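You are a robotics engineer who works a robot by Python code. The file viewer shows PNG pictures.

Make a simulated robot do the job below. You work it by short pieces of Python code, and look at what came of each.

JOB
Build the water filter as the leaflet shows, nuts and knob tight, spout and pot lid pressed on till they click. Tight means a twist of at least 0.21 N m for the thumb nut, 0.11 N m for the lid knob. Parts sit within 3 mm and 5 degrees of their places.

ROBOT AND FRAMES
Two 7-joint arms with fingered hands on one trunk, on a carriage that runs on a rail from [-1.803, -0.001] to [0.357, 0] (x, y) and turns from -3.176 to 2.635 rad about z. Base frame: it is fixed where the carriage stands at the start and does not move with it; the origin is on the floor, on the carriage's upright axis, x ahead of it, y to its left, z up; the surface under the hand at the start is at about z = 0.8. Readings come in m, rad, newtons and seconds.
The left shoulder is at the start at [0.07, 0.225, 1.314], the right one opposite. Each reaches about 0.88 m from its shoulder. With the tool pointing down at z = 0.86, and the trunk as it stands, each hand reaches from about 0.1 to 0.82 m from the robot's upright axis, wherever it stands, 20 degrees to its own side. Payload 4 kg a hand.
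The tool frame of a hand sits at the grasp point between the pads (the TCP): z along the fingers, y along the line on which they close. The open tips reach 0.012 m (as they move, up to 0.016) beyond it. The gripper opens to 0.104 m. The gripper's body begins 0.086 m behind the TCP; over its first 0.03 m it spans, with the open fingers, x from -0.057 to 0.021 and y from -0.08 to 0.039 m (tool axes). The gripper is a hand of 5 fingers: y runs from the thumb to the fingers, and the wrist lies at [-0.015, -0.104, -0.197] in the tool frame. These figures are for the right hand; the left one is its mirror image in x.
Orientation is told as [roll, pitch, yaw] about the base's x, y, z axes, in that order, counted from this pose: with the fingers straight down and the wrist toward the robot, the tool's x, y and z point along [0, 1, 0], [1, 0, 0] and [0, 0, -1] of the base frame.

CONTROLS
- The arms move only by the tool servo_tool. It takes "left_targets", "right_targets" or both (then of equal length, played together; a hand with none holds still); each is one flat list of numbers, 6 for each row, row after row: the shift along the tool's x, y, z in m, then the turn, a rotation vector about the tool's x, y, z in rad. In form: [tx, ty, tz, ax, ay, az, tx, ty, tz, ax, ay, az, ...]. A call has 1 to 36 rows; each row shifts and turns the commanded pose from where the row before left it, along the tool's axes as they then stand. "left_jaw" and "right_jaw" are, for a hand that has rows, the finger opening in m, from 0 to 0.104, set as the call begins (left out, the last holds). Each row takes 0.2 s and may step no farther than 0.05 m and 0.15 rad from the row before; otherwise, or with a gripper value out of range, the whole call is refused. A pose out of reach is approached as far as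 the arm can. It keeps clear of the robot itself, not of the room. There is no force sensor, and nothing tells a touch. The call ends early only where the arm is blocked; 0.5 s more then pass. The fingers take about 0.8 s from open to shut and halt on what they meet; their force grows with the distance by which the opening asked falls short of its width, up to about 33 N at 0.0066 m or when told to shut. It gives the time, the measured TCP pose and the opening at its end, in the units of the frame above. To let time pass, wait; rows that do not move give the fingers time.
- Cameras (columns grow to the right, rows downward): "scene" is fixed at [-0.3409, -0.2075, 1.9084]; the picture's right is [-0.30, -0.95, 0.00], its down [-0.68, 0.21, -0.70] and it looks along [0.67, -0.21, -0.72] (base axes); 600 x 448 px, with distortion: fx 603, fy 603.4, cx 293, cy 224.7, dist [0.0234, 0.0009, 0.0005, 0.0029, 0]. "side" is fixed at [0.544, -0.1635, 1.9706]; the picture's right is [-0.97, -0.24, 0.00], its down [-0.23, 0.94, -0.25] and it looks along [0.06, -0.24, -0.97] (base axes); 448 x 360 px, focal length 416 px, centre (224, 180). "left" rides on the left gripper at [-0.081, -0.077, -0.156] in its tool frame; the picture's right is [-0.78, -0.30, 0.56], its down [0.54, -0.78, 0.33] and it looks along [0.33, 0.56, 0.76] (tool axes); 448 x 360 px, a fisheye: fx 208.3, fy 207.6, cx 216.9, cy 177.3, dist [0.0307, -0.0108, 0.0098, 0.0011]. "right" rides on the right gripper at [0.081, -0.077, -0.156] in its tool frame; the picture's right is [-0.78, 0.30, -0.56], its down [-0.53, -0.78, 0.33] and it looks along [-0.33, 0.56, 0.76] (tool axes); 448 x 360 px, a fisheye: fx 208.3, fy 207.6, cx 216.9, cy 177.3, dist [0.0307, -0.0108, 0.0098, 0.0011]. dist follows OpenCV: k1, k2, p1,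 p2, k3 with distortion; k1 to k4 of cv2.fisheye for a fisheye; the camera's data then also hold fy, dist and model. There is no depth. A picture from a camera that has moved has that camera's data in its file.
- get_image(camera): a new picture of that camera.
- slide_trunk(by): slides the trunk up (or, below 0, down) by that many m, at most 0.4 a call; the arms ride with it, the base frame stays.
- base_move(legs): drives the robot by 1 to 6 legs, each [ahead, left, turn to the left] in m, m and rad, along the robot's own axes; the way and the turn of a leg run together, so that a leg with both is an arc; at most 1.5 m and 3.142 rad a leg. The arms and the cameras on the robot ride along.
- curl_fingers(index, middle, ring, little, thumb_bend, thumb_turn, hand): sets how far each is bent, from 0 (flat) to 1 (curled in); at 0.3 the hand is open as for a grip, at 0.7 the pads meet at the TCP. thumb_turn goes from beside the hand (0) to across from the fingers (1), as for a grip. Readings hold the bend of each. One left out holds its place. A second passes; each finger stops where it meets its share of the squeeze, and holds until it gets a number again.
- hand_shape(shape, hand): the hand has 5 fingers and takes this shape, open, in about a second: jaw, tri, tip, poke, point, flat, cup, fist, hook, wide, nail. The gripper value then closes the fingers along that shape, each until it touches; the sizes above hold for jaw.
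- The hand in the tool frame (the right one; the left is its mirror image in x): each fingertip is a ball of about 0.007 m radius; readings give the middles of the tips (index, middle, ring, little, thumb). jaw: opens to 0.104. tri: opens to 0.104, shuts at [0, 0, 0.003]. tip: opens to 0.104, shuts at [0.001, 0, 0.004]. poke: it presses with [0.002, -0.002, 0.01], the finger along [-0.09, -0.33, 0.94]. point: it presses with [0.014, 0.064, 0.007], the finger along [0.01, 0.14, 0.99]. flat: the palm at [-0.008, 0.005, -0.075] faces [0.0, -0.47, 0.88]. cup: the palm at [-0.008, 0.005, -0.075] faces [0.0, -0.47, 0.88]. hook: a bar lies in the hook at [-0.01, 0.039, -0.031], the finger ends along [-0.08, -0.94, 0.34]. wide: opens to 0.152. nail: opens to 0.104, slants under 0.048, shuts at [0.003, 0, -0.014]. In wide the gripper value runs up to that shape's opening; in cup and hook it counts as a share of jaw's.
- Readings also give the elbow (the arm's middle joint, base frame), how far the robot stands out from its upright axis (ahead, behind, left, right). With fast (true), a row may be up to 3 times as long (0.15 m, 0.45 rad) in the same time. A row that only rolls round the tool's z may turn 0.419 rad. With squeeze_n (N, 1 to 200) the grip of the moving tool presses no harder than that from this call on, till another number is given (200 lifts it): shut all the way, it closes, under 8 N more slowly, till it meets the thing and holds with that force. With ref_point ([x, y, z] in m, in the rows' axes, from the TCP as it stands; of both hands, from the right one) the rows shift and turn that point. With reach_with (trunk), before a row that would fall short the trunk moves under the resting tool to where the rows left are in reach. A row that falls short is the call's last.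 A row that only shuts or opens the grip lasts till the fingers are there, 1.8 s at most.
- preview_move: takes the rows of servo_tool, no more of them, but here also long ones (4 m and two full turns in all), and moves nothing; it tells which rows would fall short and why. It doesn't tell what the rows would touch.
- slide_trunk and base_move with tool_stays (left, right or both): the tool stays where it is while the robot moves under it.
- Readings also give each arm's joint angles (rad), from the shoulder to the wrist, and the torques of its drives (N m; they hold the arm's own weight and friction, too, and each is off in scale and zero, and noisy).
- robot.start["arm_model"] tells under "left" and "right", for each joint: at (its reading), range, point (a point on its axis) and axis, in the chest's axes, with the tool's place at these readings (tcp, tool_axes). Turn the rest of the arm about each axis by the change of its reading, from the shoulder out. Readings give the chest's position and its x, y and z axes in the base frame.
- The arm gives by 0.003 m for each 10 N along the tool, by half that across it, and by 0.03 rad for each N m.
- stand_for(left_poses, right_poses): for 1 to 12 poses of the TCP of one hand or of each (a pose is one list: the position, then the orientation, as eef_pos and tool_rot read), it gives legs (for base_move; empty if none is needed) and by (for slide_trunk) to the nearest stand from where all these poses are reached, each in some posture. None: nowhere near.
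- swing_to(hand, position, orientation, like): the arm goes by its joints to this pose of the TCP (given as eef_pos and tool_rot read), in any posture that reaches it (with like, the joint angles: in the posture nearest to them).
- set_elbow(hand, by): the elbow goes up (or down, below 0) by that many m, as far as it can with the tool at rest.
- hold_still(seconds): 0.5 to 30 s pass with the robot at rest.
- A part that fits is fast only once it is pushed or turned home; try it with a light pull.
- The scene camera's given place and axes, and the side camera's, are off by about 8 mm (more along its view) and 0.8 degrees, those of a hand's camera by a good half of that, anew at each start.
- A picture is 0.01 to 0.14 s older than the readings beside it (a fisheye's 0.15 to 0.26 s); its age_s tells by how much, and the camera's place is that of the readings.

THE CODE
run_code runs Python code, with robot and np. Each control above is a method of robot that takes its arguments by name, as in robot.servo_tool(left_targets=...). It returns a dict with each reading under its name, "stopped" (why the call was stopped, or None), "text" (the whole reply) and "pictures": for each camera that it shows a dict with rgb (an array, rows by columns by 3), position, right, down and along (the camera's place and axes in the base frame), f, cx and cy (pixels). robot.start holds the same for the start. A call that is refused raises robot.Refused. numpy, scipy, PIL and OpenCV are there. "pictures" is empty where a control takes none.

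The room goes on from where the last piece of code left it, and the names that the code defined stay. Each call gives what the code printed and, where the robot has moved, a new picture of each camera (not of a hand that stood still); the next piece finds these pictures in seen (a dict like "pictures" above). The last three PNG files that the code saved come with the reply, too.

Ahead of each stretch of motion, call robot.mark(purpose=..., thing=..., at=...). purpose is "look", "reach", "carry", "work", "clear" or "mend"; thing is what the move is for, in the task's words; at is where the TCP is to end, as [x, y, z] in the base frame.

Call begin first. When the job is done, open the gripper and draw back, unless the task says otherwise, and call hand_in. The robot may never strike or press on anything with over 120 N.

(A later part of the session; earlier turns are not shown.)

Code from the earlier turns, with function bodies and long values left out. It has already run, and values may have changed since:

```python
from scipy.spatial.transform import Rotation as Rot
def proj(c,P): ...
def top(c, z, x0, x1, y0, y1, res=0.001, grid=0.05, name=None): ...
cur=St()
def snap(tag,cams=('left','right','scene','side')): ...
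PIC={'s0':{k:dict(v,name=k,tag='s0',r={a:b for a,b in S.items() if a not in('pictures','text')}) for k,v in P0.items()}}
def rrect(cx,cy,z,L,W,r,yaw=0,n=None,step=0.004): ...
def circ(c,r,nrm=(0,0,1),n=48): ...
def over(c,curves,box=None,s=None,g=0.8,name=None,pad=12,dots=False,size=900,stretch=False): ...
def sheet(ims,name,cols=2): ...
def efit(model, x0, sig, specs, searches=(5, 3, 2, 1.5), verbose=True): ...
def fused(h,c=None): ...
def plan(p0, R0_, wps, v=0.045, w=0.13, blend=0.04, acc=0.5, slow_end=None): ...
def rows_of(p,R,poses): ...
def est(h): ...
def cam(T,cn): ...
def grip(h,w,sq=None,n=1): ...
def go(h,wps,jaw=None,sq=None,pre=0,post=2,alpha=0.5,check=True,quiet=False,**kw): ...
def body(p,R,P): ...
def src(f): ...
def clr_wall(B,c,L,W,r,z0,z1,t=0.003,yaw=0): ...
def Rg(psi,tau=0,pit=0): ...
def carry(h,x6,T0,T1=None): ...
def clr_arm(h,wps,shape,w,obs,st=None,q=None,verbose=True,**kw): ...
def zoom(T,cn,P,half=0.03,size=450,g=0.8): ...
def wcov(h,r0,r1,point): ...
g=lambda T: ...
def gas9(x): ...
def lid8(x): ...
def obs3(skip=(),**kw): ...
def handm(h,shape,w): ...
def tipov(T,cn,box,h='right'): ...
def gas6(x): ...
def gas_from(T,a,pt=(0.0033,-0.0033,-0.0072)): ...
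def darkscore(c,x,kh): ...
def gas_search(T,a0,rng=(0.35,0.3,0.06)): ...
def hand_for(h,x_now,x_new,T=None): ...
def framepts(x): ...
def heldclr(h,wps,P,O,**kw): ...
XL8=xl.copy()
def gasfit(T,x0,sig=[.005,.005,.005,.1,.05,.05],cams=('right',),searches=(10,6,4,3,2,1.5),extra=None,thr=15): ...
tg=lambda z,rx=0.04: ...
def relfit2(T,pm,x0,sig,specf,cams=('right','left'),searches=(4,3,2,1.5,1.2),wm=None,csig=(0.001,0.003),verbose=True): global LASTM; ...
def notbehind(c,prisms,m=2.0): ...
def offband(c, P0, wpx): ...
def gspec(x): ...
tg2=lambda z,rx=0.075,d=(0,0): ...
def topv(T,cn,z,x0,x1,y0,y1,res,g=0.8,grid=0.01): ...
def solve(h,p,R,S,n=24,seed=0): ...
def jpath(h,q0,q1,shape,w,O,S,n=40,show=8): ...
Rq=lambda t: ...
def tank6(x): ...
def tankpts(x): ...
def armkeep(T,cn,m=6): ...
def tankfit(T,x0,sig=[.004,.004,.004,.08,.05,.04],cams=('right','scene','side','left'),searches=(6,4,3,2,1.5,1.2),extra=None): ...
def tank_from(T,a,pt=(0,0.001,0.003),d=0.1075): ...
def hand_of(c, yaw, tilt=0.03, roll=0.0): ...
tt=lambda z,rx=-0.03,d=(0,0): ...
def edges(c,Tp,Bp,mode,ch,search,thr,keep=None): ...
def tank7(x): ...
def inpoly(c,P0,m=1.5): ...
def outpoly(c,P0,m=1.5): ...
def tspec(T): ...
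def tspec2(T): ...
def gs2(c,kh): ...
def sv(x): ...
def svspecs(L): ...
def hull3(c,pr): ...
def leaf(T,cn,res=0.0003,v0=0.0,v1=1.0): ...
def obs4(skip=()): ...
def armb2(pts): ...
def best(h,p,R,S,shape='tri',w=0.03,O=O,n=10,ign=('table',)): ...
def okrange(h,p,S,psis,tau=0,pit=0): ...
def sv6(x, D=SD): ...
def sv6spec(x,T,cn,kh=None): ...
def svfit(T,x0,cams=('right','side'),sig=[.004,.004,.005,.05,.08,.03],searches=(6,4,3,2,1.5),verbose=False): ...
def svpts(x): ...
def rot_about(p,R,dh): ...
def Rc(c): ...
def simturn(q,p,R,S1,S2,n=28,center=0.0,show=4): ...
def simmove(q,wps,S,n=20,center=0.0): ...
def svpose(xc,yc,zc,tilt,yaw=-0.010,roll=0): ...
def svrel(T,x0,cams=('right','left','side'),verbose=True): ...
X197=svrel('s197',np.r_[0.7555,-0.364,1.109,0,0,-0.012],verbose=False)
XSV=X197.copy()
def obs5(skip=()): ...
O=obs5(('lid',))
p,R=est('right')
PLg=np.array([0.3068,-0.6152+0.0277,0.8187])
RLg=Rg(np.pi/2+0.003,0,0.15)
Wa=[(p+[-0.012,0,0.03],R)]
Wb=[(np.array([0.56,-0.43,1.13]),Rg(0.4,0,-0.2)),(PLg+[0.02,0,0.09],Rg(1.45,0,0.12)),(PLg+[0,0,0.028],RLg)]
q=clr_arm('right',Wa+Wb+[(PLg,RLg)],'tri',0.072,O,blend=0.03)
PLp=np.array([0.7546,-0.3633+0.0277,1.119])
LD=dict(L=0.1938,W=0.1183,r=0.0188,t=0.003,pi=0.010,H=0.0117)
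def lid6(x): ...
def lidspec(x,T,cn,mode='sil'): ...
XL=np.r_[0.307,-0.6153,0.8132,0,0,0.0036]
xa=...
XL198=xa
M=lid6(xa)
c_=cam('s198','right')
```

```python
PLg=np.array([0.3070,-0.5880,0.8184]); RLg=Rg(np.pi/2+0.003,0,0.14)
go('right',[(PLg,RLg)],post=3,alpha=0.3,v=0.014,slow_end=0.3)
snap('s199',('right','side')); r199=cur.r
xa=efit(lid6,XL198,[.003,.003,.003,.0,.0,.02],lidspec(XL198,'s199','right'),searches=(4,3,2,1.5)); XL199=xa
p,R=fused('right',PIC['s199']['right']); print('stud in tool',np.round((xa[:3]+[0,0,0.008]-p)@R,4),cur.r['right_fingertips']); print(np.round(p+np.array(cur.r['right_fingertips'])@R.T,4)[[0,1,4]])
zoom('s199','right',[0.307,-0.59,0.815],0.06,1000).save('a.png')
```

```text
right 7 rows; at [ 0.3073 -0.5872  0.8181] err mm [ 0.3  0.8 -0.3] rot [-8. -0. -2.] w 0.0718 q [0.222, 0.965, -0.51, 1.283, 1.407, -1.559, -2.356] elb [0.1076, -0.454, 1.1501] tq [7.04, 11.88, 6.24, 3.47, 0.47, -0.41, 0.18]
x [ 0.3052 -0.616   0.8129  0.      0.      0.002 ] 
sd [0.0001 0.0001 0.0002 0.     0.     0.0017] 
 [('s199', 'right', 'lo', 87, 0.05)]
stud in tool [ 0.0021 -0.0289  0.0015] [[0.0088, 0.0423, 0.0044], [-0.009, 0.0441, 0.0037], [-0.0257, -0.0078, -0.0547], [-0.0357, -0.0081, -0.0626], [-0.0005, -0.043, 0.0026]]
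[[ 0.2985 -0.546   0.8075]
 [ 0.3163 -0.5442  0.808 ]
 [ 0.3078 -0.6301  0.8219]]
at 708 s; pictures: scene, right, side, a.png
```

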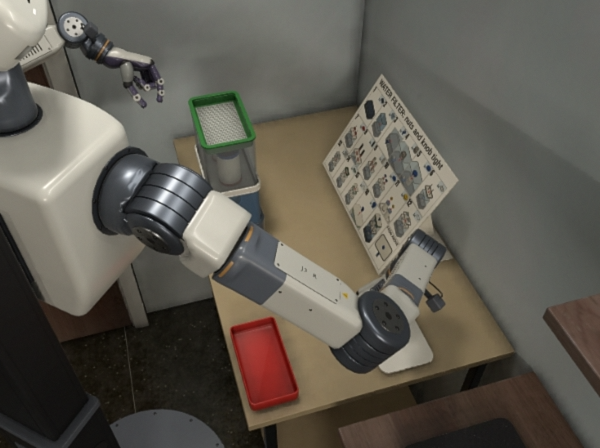

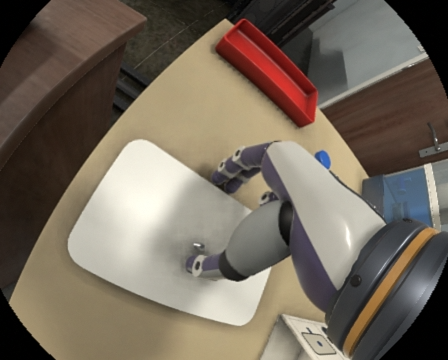

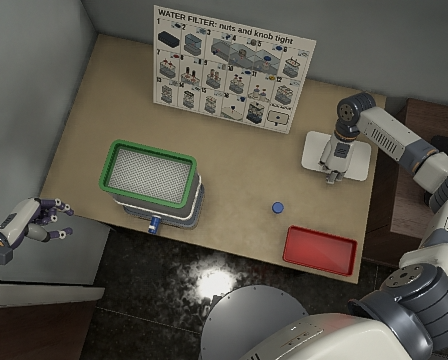

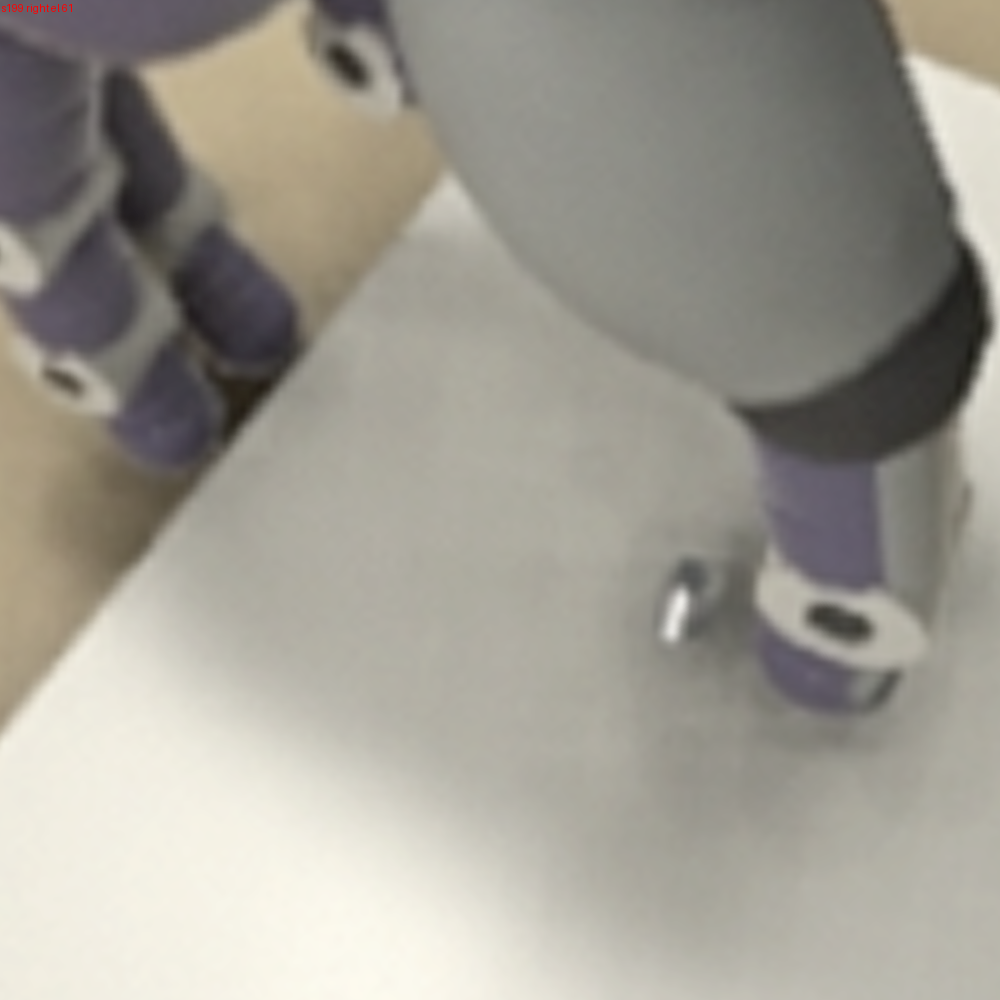

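```python
p,R=est('right')
go('right',[(p+[-0.002,-0.0005,0.0002],R)],post=2,alpha=0,v=0.003)
snap('s200',('right',)); xa=efit(lid6,XL199,[.003,.003,.003,.0,.0,.02],lidspec(XL199,'s200','right'),searches=(4,3,2,1.5),verbose=False)
p,R=fused('right',PIC['s200']['right']); st=(xa[:3]+[0,0,0.008]-p)@R; print('stud in tool',np.round(st,4))
def lidfit(T,x0,cams=('right',),sig=[.003,.003,.004,.05,.05,.03],searches=(6,4,3,2,1.5)):
    sp=[]
    for cn in cams: sp+=lidspec(x0,T,cn)
    x=efit(lid6,x0,sig,sp,searches=searches,verbose=False); R_=Rot.from_rotvec(x[3:6]).as_matrix(); p,R=fused('right',PIC[T]['right']); r=PIC[T]['right']['r']
    print(T,np.round(x,4),'stud top',np.round((x[:3]+R_@[0,0,0.01]-p)@R,4),'edge top',np.round((x[:3]+R_@[0,LD['W']/2,0]-p)@R,4),[r['right_fingertips'][i] for i in (0,1,4)],r['right_gripper_width']); return x
if abs(st[0])<0.0013:
    grip('right',0.0,sq=11,n=2); snap('s201',('right','side')); X201=lidfit('s201',xa)
    zoom('s201','right',[0.305,-0.59,0.815],0.06,1000).save('a.png')
```

```text
right 4 rows; at [ 0.3064 -0.5886  0.8191] err mm [ 1.3 -0.3  0.6] rot [ 3. -2. -1.] w 0.0718 q [0.223, 0.965, -0.508, 1.271, 1.414, -1.566, -2.37] elb [0.1144, -0.4556, 1.1542] tq [7.78, 11.46, 6.25, 3.04, 0.44, -0.39, 0.11]
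stud in tool [-0.0003 -0.0279  0.0013]
right grip w 0.0579 tips [[0.0089, 0.036, 0.0037], [-0.0073, 0.0361, 0.0044], [-0.0247, -0.0071, -0.0594], [-0.0358, -0.0065, -0.0652], [0.0008, -0.0367, 0.0035]] bend [0.48, 0.48, 0.97, 0.99, 0.48, 0.99] pos [0.3073, -0.5887, 0.8193] None
s201 [ 0.307  -0.6182  0.8139 -0.0007  0.0006  0.0103] stud top [-0.0009 -0.0298 -0.0007] edge top [-0.0003  0.0302  0.0011] [[0.0089, 0.036, 0.0037], [-0.0073, 0.0361, 0.0044], [0.0008, -0.0367, 0.0035]] 0.0579
at 710 s; pictures: scene, right, side, a.png
```

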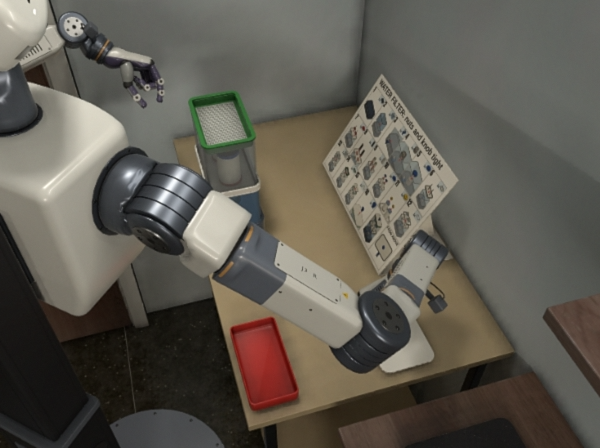

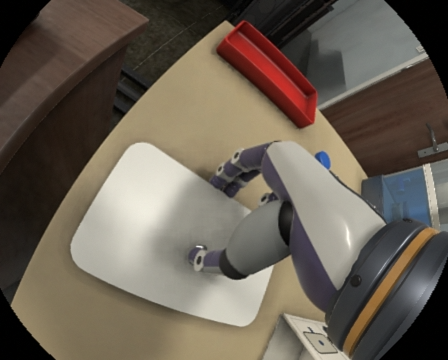

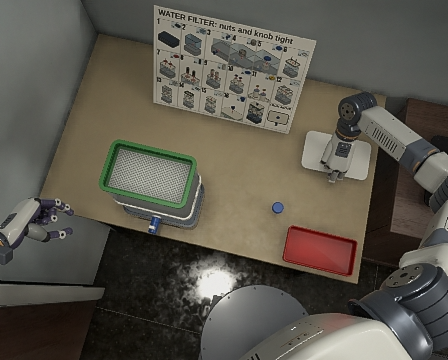

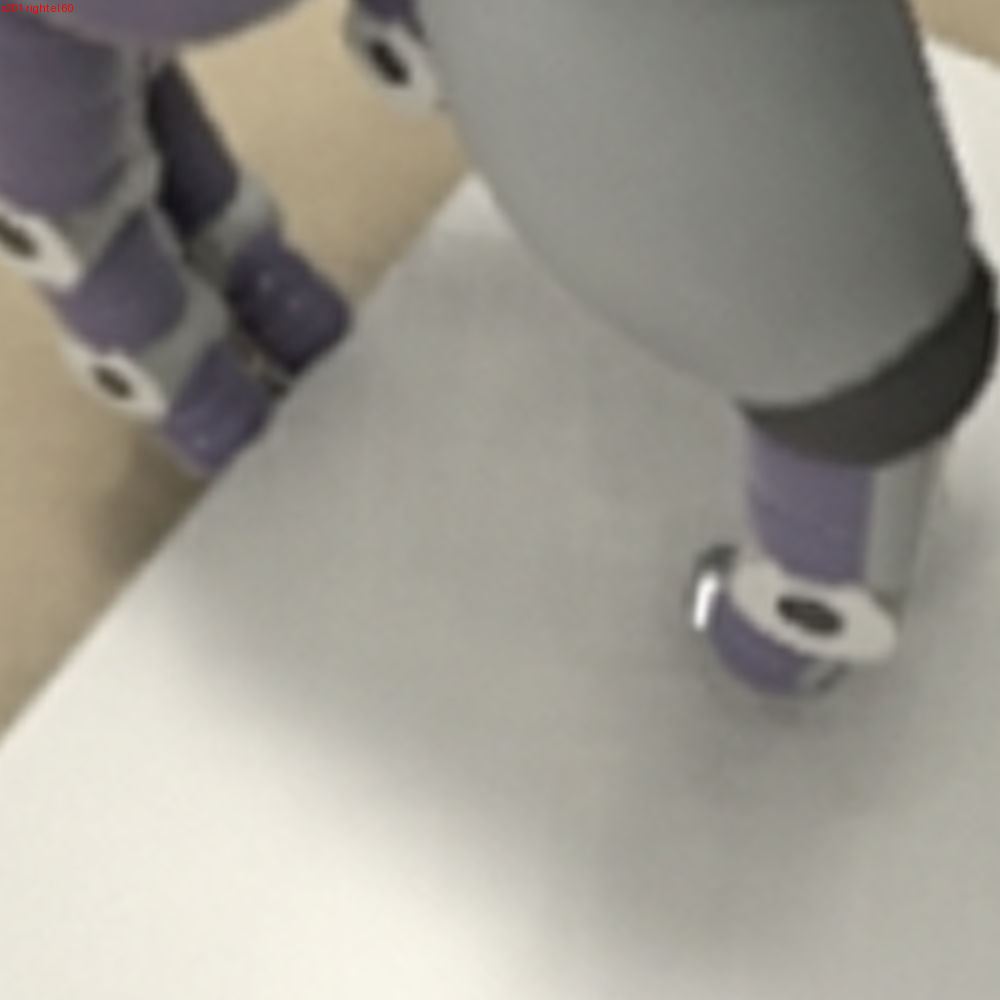

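```python
robot.mark(purpose='carry',thing='lid',at=[0.7546,-0.3356,1.12])
p,R=est('right')
go('right',[(p+[0,0,0.015],R)],post=3,alpha=0,v=0.007)
snap('s202',('right','side')); X202=lidfit('s202',carry('right',X201,'s201','s202'))
cur.r=robot.hold_still(seconds=2.5); snap('s203',('right','side','scene')); X203=lidfit('s203',X202)
sheet([zoom(T,'right',[0.305,-0.60,0.828],0.11,800) for T in ('s202','s203')],'a.png')
```

```text
right 7 rows; at [ 0.3045 -0.5883  0.8339] err mm [-0.6 -0.   0.4] rot [ 5. -1. -1.] w 0.0566 q [0.211, 0.995, -0.492, 1.316, 1.435, -1.583, -2.346] elb [0.1059, -0.454, 1.1565] tq [7.63, 12.16, 6.62, 3.1, 0.47, -0.45, 0.2]
s202 [ 0.3063 -0.6184  0.8288 -0.0043  0.0052  0.0222] stud top [-0.0019 -0.0305 -0.0007] edge top [-0.0005  0.0294  0.0013] [[0.0085, 0.0351, 0.0034], [-0.0095, 0.0364, 0.0043], [0.0008, -0.0367, 0.0035]] 0.0566
s203 [ 0.3063 -0.6184  0.8287 -0.0045  0.0056  0.0228] stud top [-0.0019 -0.0305 -0.0008] edge top [-0.0005  0.0295  0.0013] [[0.0085, 0.0351, 0.0034], [-0.0095, 0.0364, 0.0043], [0.0008, -0.0367, 0.0035]] 0.0566
at 714 s; pictures: scene, right, side, a.png
```

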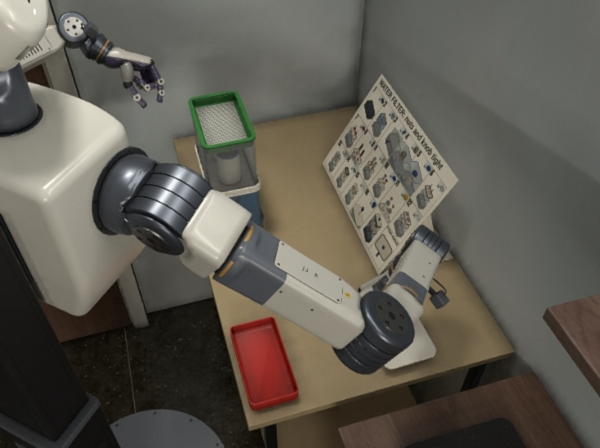

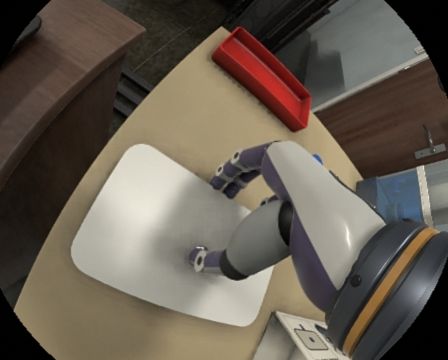

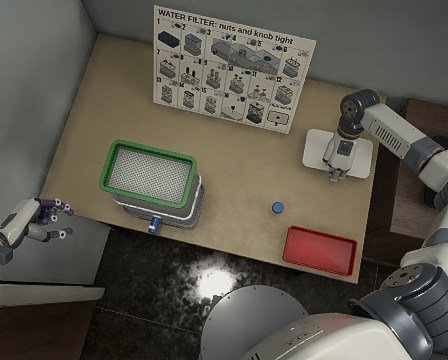

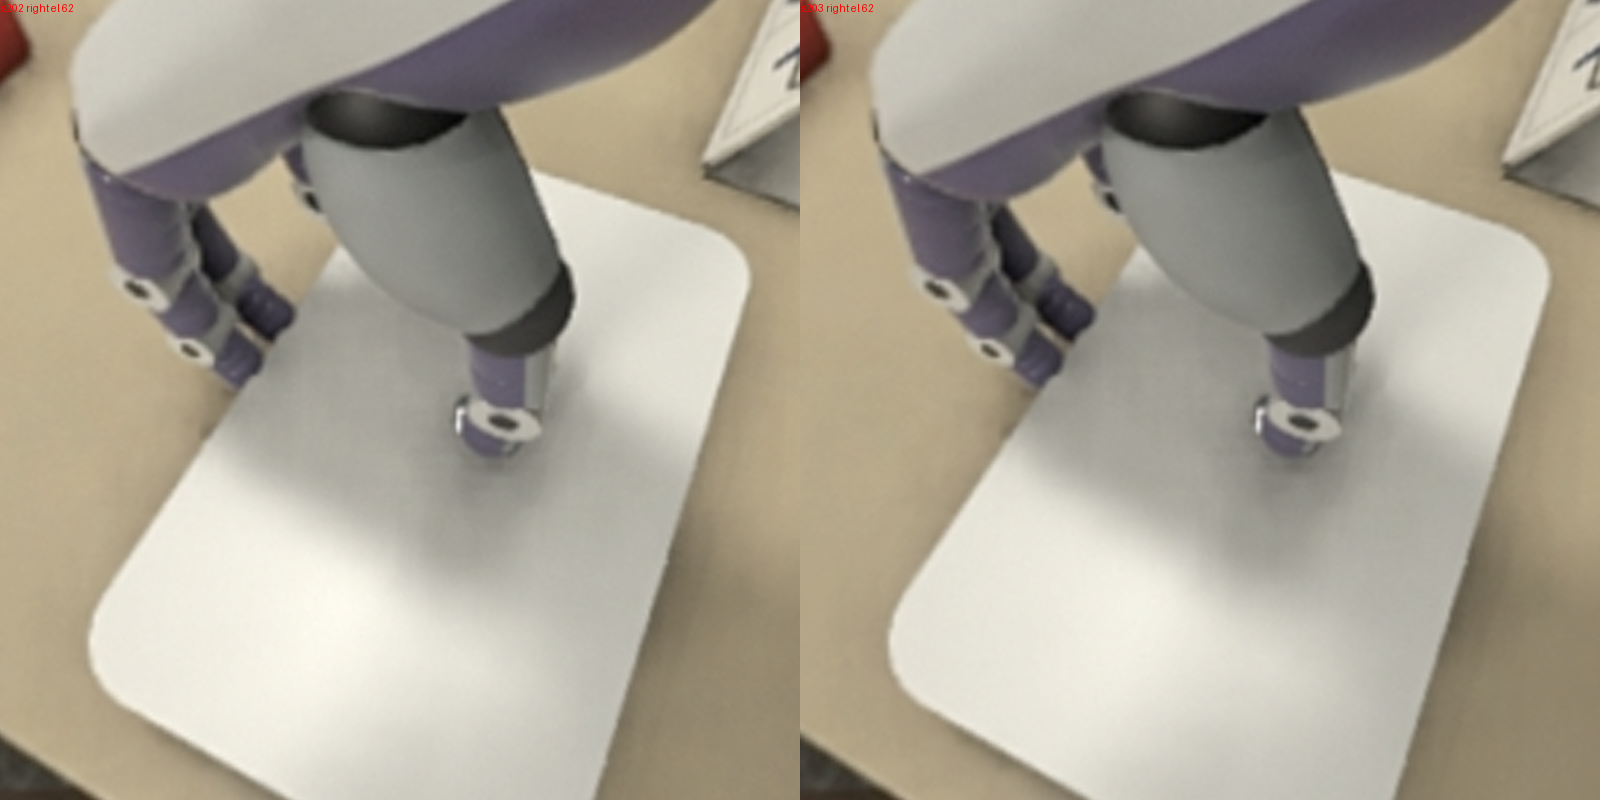

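```python
def lidpts(x):
    M=lid6(x); return np.vstack([M['lo'][0],M['lp'][1]])
XT=np.r_[XSV[:2],1.1095+0.003+0.020,0,0,-0.004]
ph,Rh=hand_for('right',X203,XT,'s203'); p,R=est('right')
W=[(p+[0.03,0.04,0.08],R),(np.array([0.53,-0.47,1.15]),Rh),(ph+[-0.03,-0.015,0.018],Rh),(ph,Rh)]
O=obs5(('lid',)); clr_arm('right',W,'tri',0.058,O,blend=0.05); heldclr('right',W,lidpts(X203),O,blend=0.05)
go('right',W,post=3,alpha=0.5,v=0.03,acc=0.25,slow_end=0.2,blend=0.05)
snap('s204'); X204=lidfit('s204',carry('right',X203,'s203','s204'))
sheet([zoom('s204',cn,[0.7545,-0.3635,1.12],0.13,640) for cn in ('left','right','side','scene')],'a.png')
```

```text
right ikerr 0.000 qend [ 1.41  0.23 -1.3   1.31  1.83 -1.57 -1.21] q6 max 1.69 q4 max 1.86 elb [ 0.46 -0.48  1.29] {'table': (0.024, 8, array([ 0.308, -0.584,  0.842])), 'utank': (0.018, 17, array([ 0.754, -0.333,  1.137])), 'top': (0.013, 17, array([ 0.754, -0.333,  1.137]))}
held {'table': (0.019, array([ 0.307, -0.586,  0.838])), 'utank': (0.016, array([ 0.754, -0.333,  1.137])), 'top': (0.011, array([ 0.754, -0.333,  1.137]))}
right 30 rows; at [ 0.7534 -0.3316  1.1388] err mm [-0.7  1.6  1.3] rot [ 4. -5.  1.] w 0.0042 q [1.318, 0.194, -1.147, 1.309, 1.71, -1.674, -1.194] elb [0.4621, -0.471, 1.266] tq [18.33, -1.25, 7.5, 2.54, 0.59, 0.25, 0.17]
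s204 [ 0.7565 -0.3683  1.1293 -0.0724 -0.0167  0.0253] stud top [-0.0037 -0.0356  0.0044] edge top [-0.0009  0.024   0.0107] [[0.0089, 0.01, 0.0038], [-0.0092, 0.0087, 0.0032], [0.0005, -0.0107, 0.0033]] 0.0042
at 720 s; pictures: scene, right, side, a.png
```

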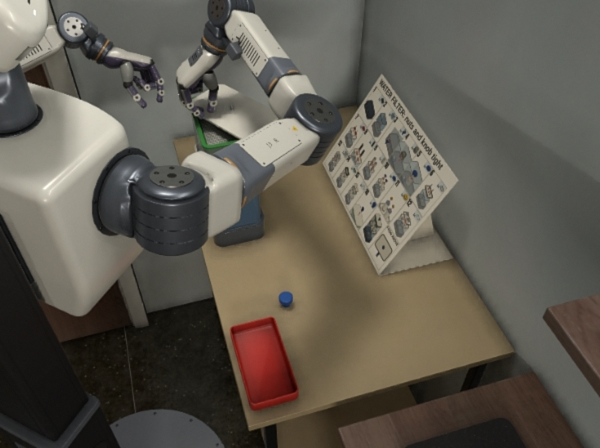

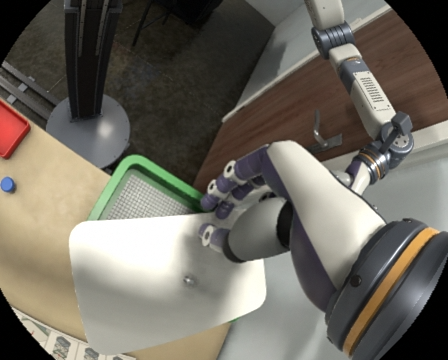

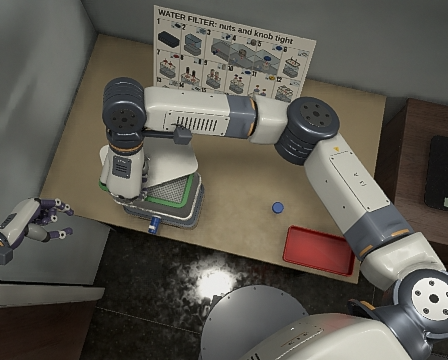

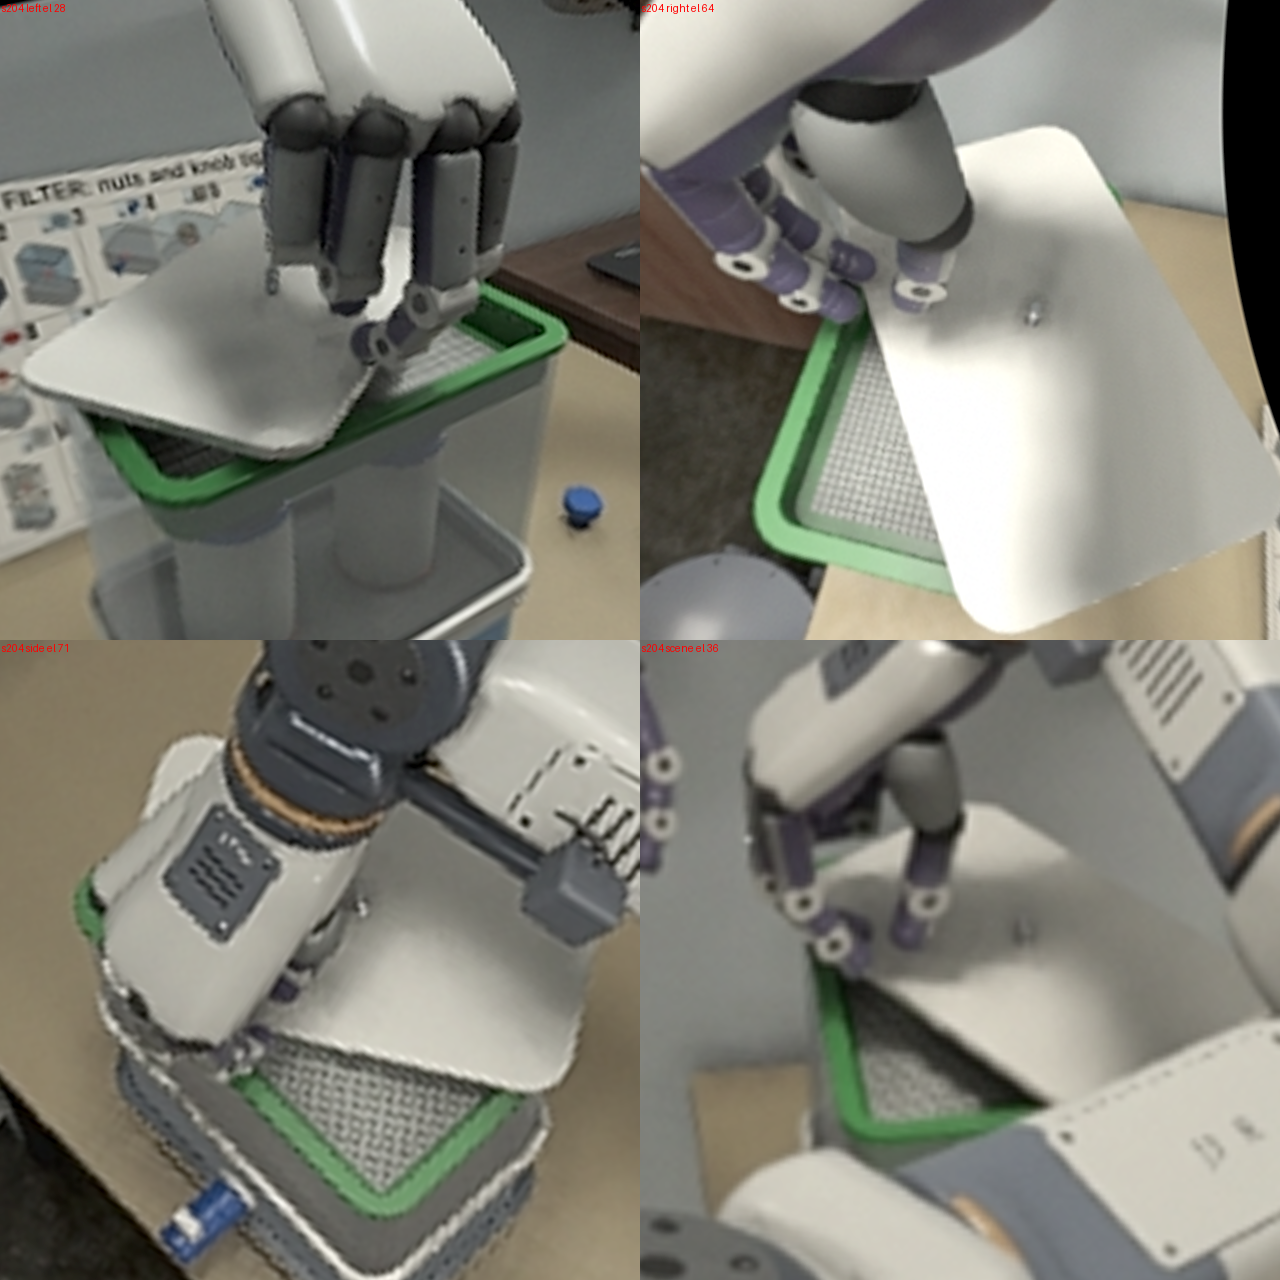

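```python
snap('s205'); print(cur.r['time_s'])
def ray(c,uv,z):
    # intersect pixel with plane z by search
    from scipy.optimize import least_squares
    s=least_squares(lambda a:proj(c,np.array([[a[0],a[1],z]]))[0]-uv,[0.75,-0.38]); return np.r_[s.x,z]
sheet([top(cam('s205',cn),1.1212,0.60,0.92,-0.54,-0.26,res=0.0004,grid=0.02) for cn in ('right','side','left','scene')],'a.png')
sheet([zoom(T,'left',[0.7545,-0.38,1.12],0.14,800) for T in ('s204','s205')],'b.png')
```

```text
720.3
at 720 s; pictures: a.png, b.png
```

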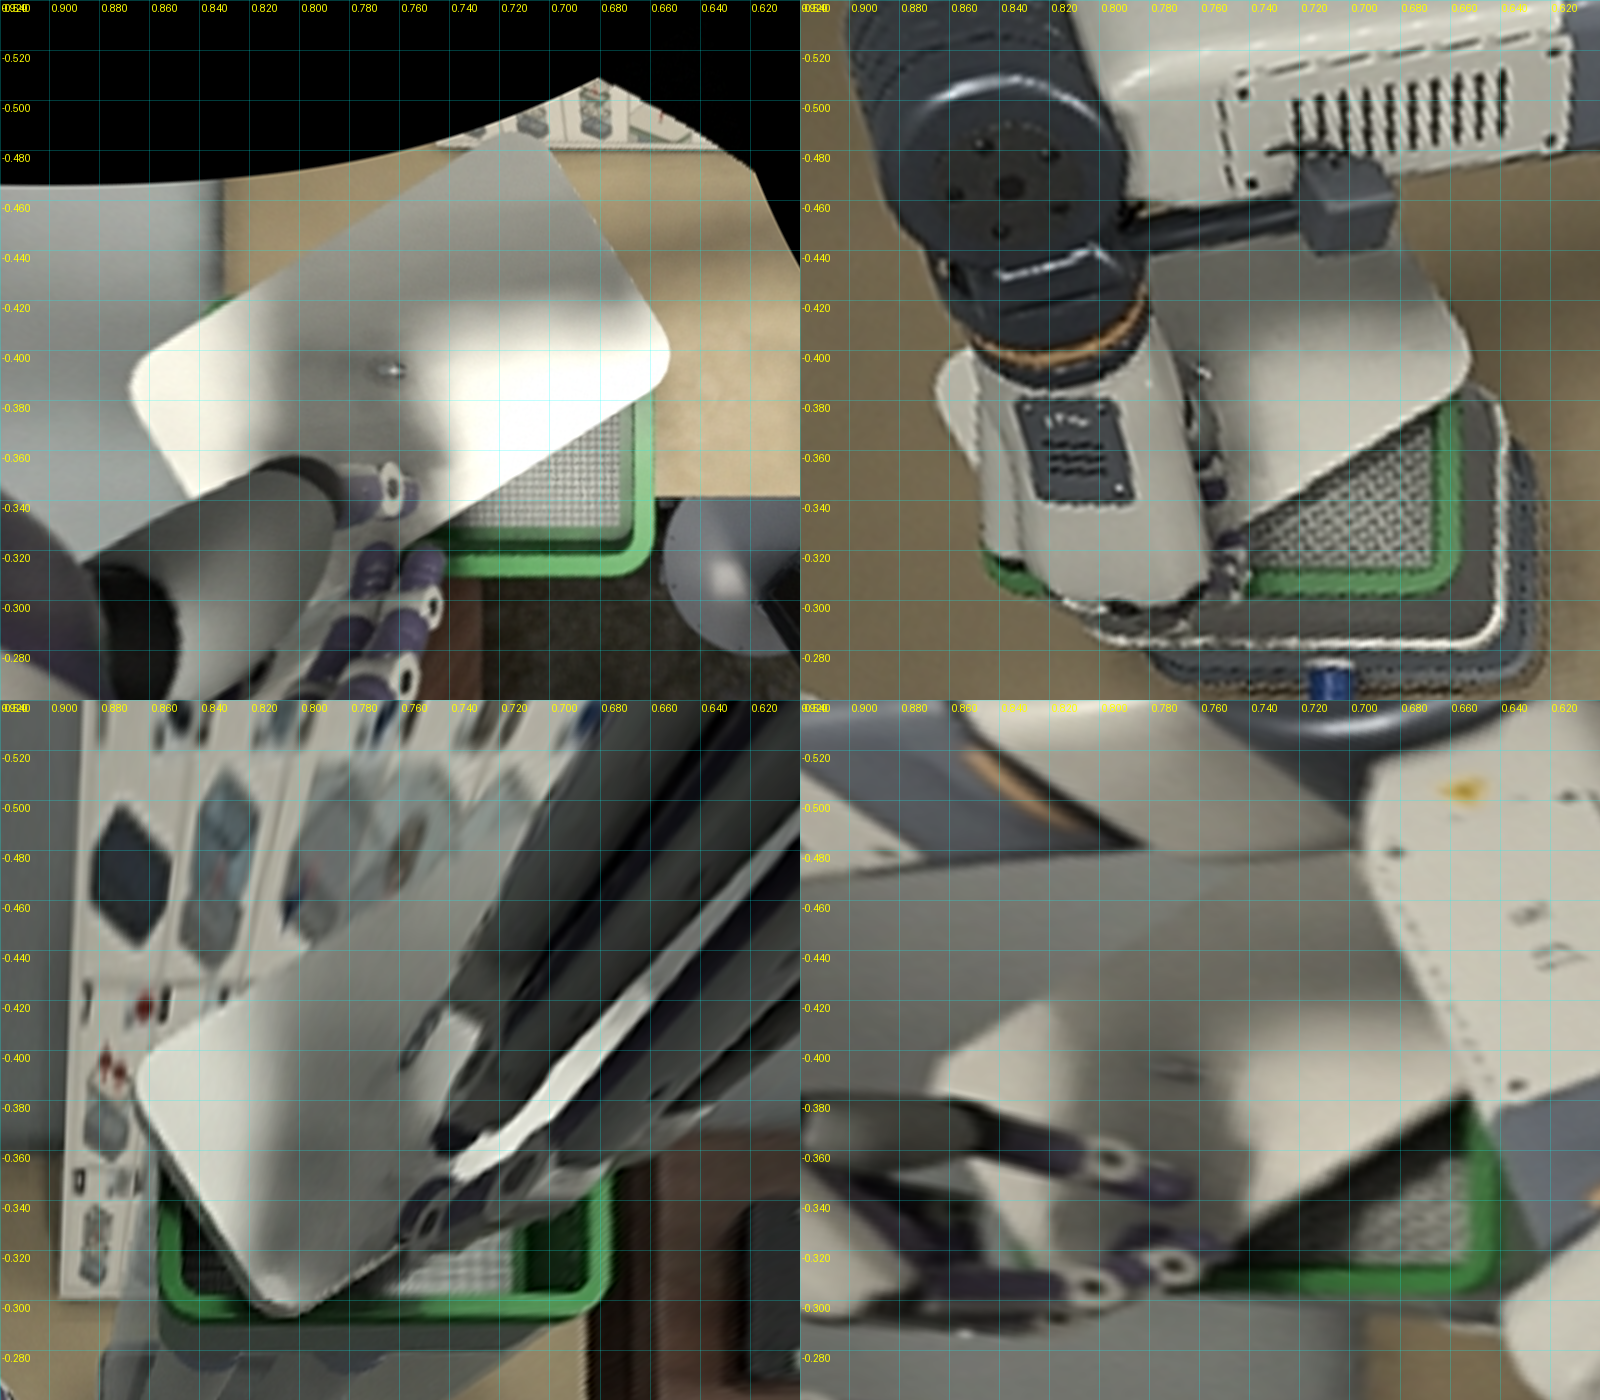

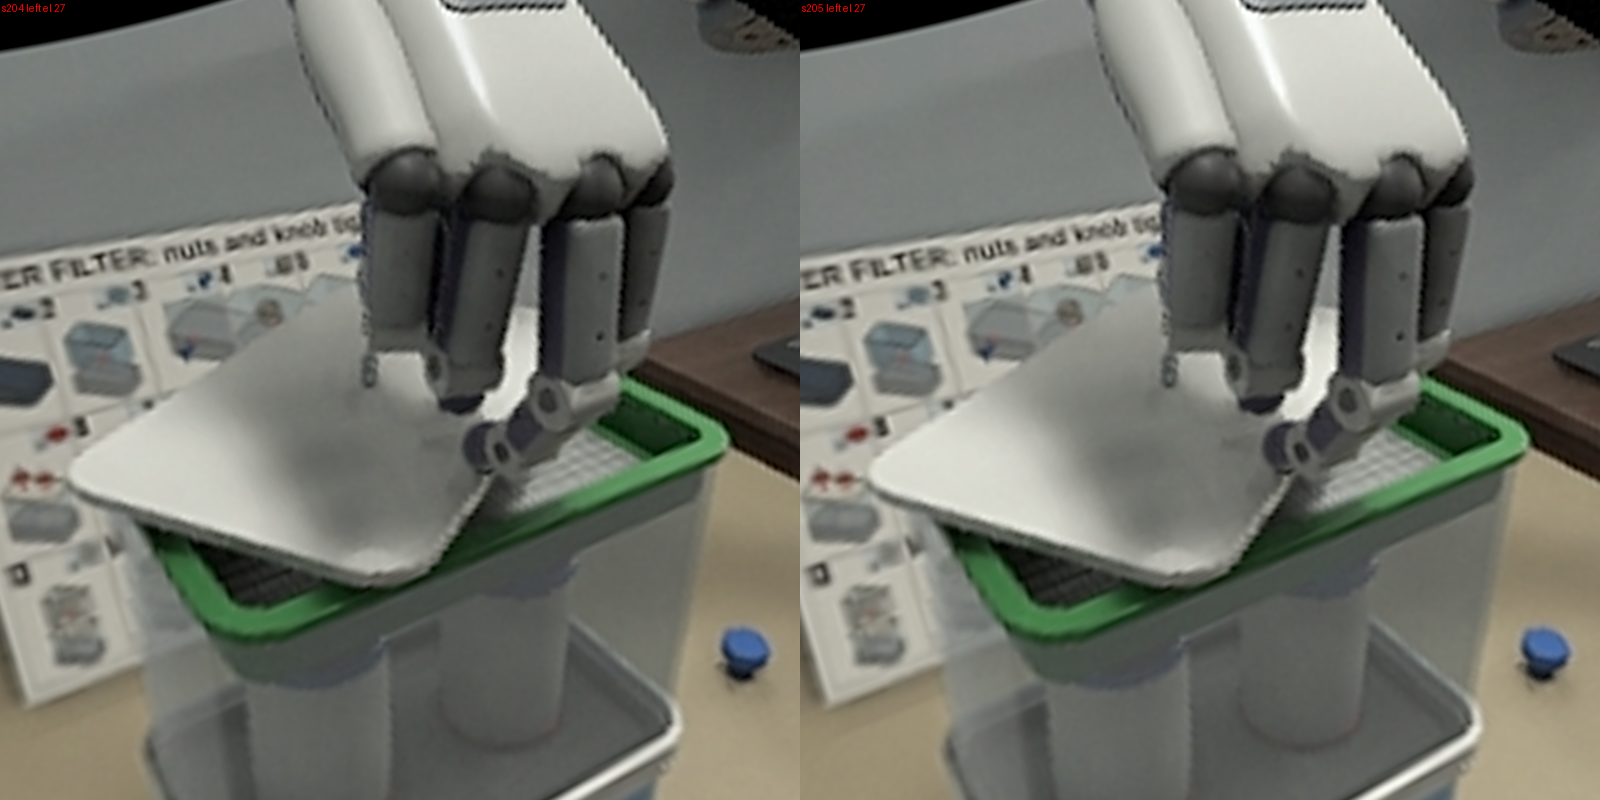

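```python
x0=np.r_[0.760,-0.392,1.1205,0,0,0.58]
T='s205'
def lsp(x,T):
    sp=[]
    for cn in ('right','side','left'):
        c=cam(T,cn); kh=armkeep(T,cn,5)
        if cn=='left': sp+=[(c,'lo','topnear','lum',8,kh)]
        else: sp+=[(c,'lo','top','lum',8,kh)]
    return sp
x=efit(lid6,x0,[.004,.004,.004,.05,.05,.05],lsp(x0,T),searches=(6,4,3,2,1.5)); X205=x
R_=Rot.from_rotvec(x[3:]).as_matrix(); print('normal',R_[:,2],'yaw',np.arctan2(R_[1,0],R_[0,0]))
M=lid6(x); print('plug bottom z',M['lp'][1][:,2].min(),M['lp'][1][:,2].max()); Ms=sv6(XSV)
over(cam(T,'left'),[M['lo'][0],M['lo'][1],M['lp'][1],Ms['so'][0],M['ls'][0][::5]],size=1500,name='a.png')
sheet([over(cam(T,cn),[M['lo'][0],Ms['so'][0],M['ls'][0][::5]],size=800) for cn in ('right','side','scene')],'b.png')
zoom(T,'left',[0.83,-0.335,1.115],0.05,1200).save('c.png')
```

```text
x [ 0.7585 -0.3912  1.1219 -0.0375 -0.0121  0.5633] 
sd [0.0001 0.0002 0.0004 0.0048 0.0044 0.0021] 
 [('s205', 'right', 'lo', 58, 0.1), ('s205', 'side', 'lo', 33, 0.23), ('s205', 'left', 'lo', 35, 0.41)]
normal [-0.0218  0.0322  0.9992] yaw 0.5633936826914904
plug bottom z 1.108253835562999 1.1122595312598225
at 720 s; pictures: a.png, b.png, c.png
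```

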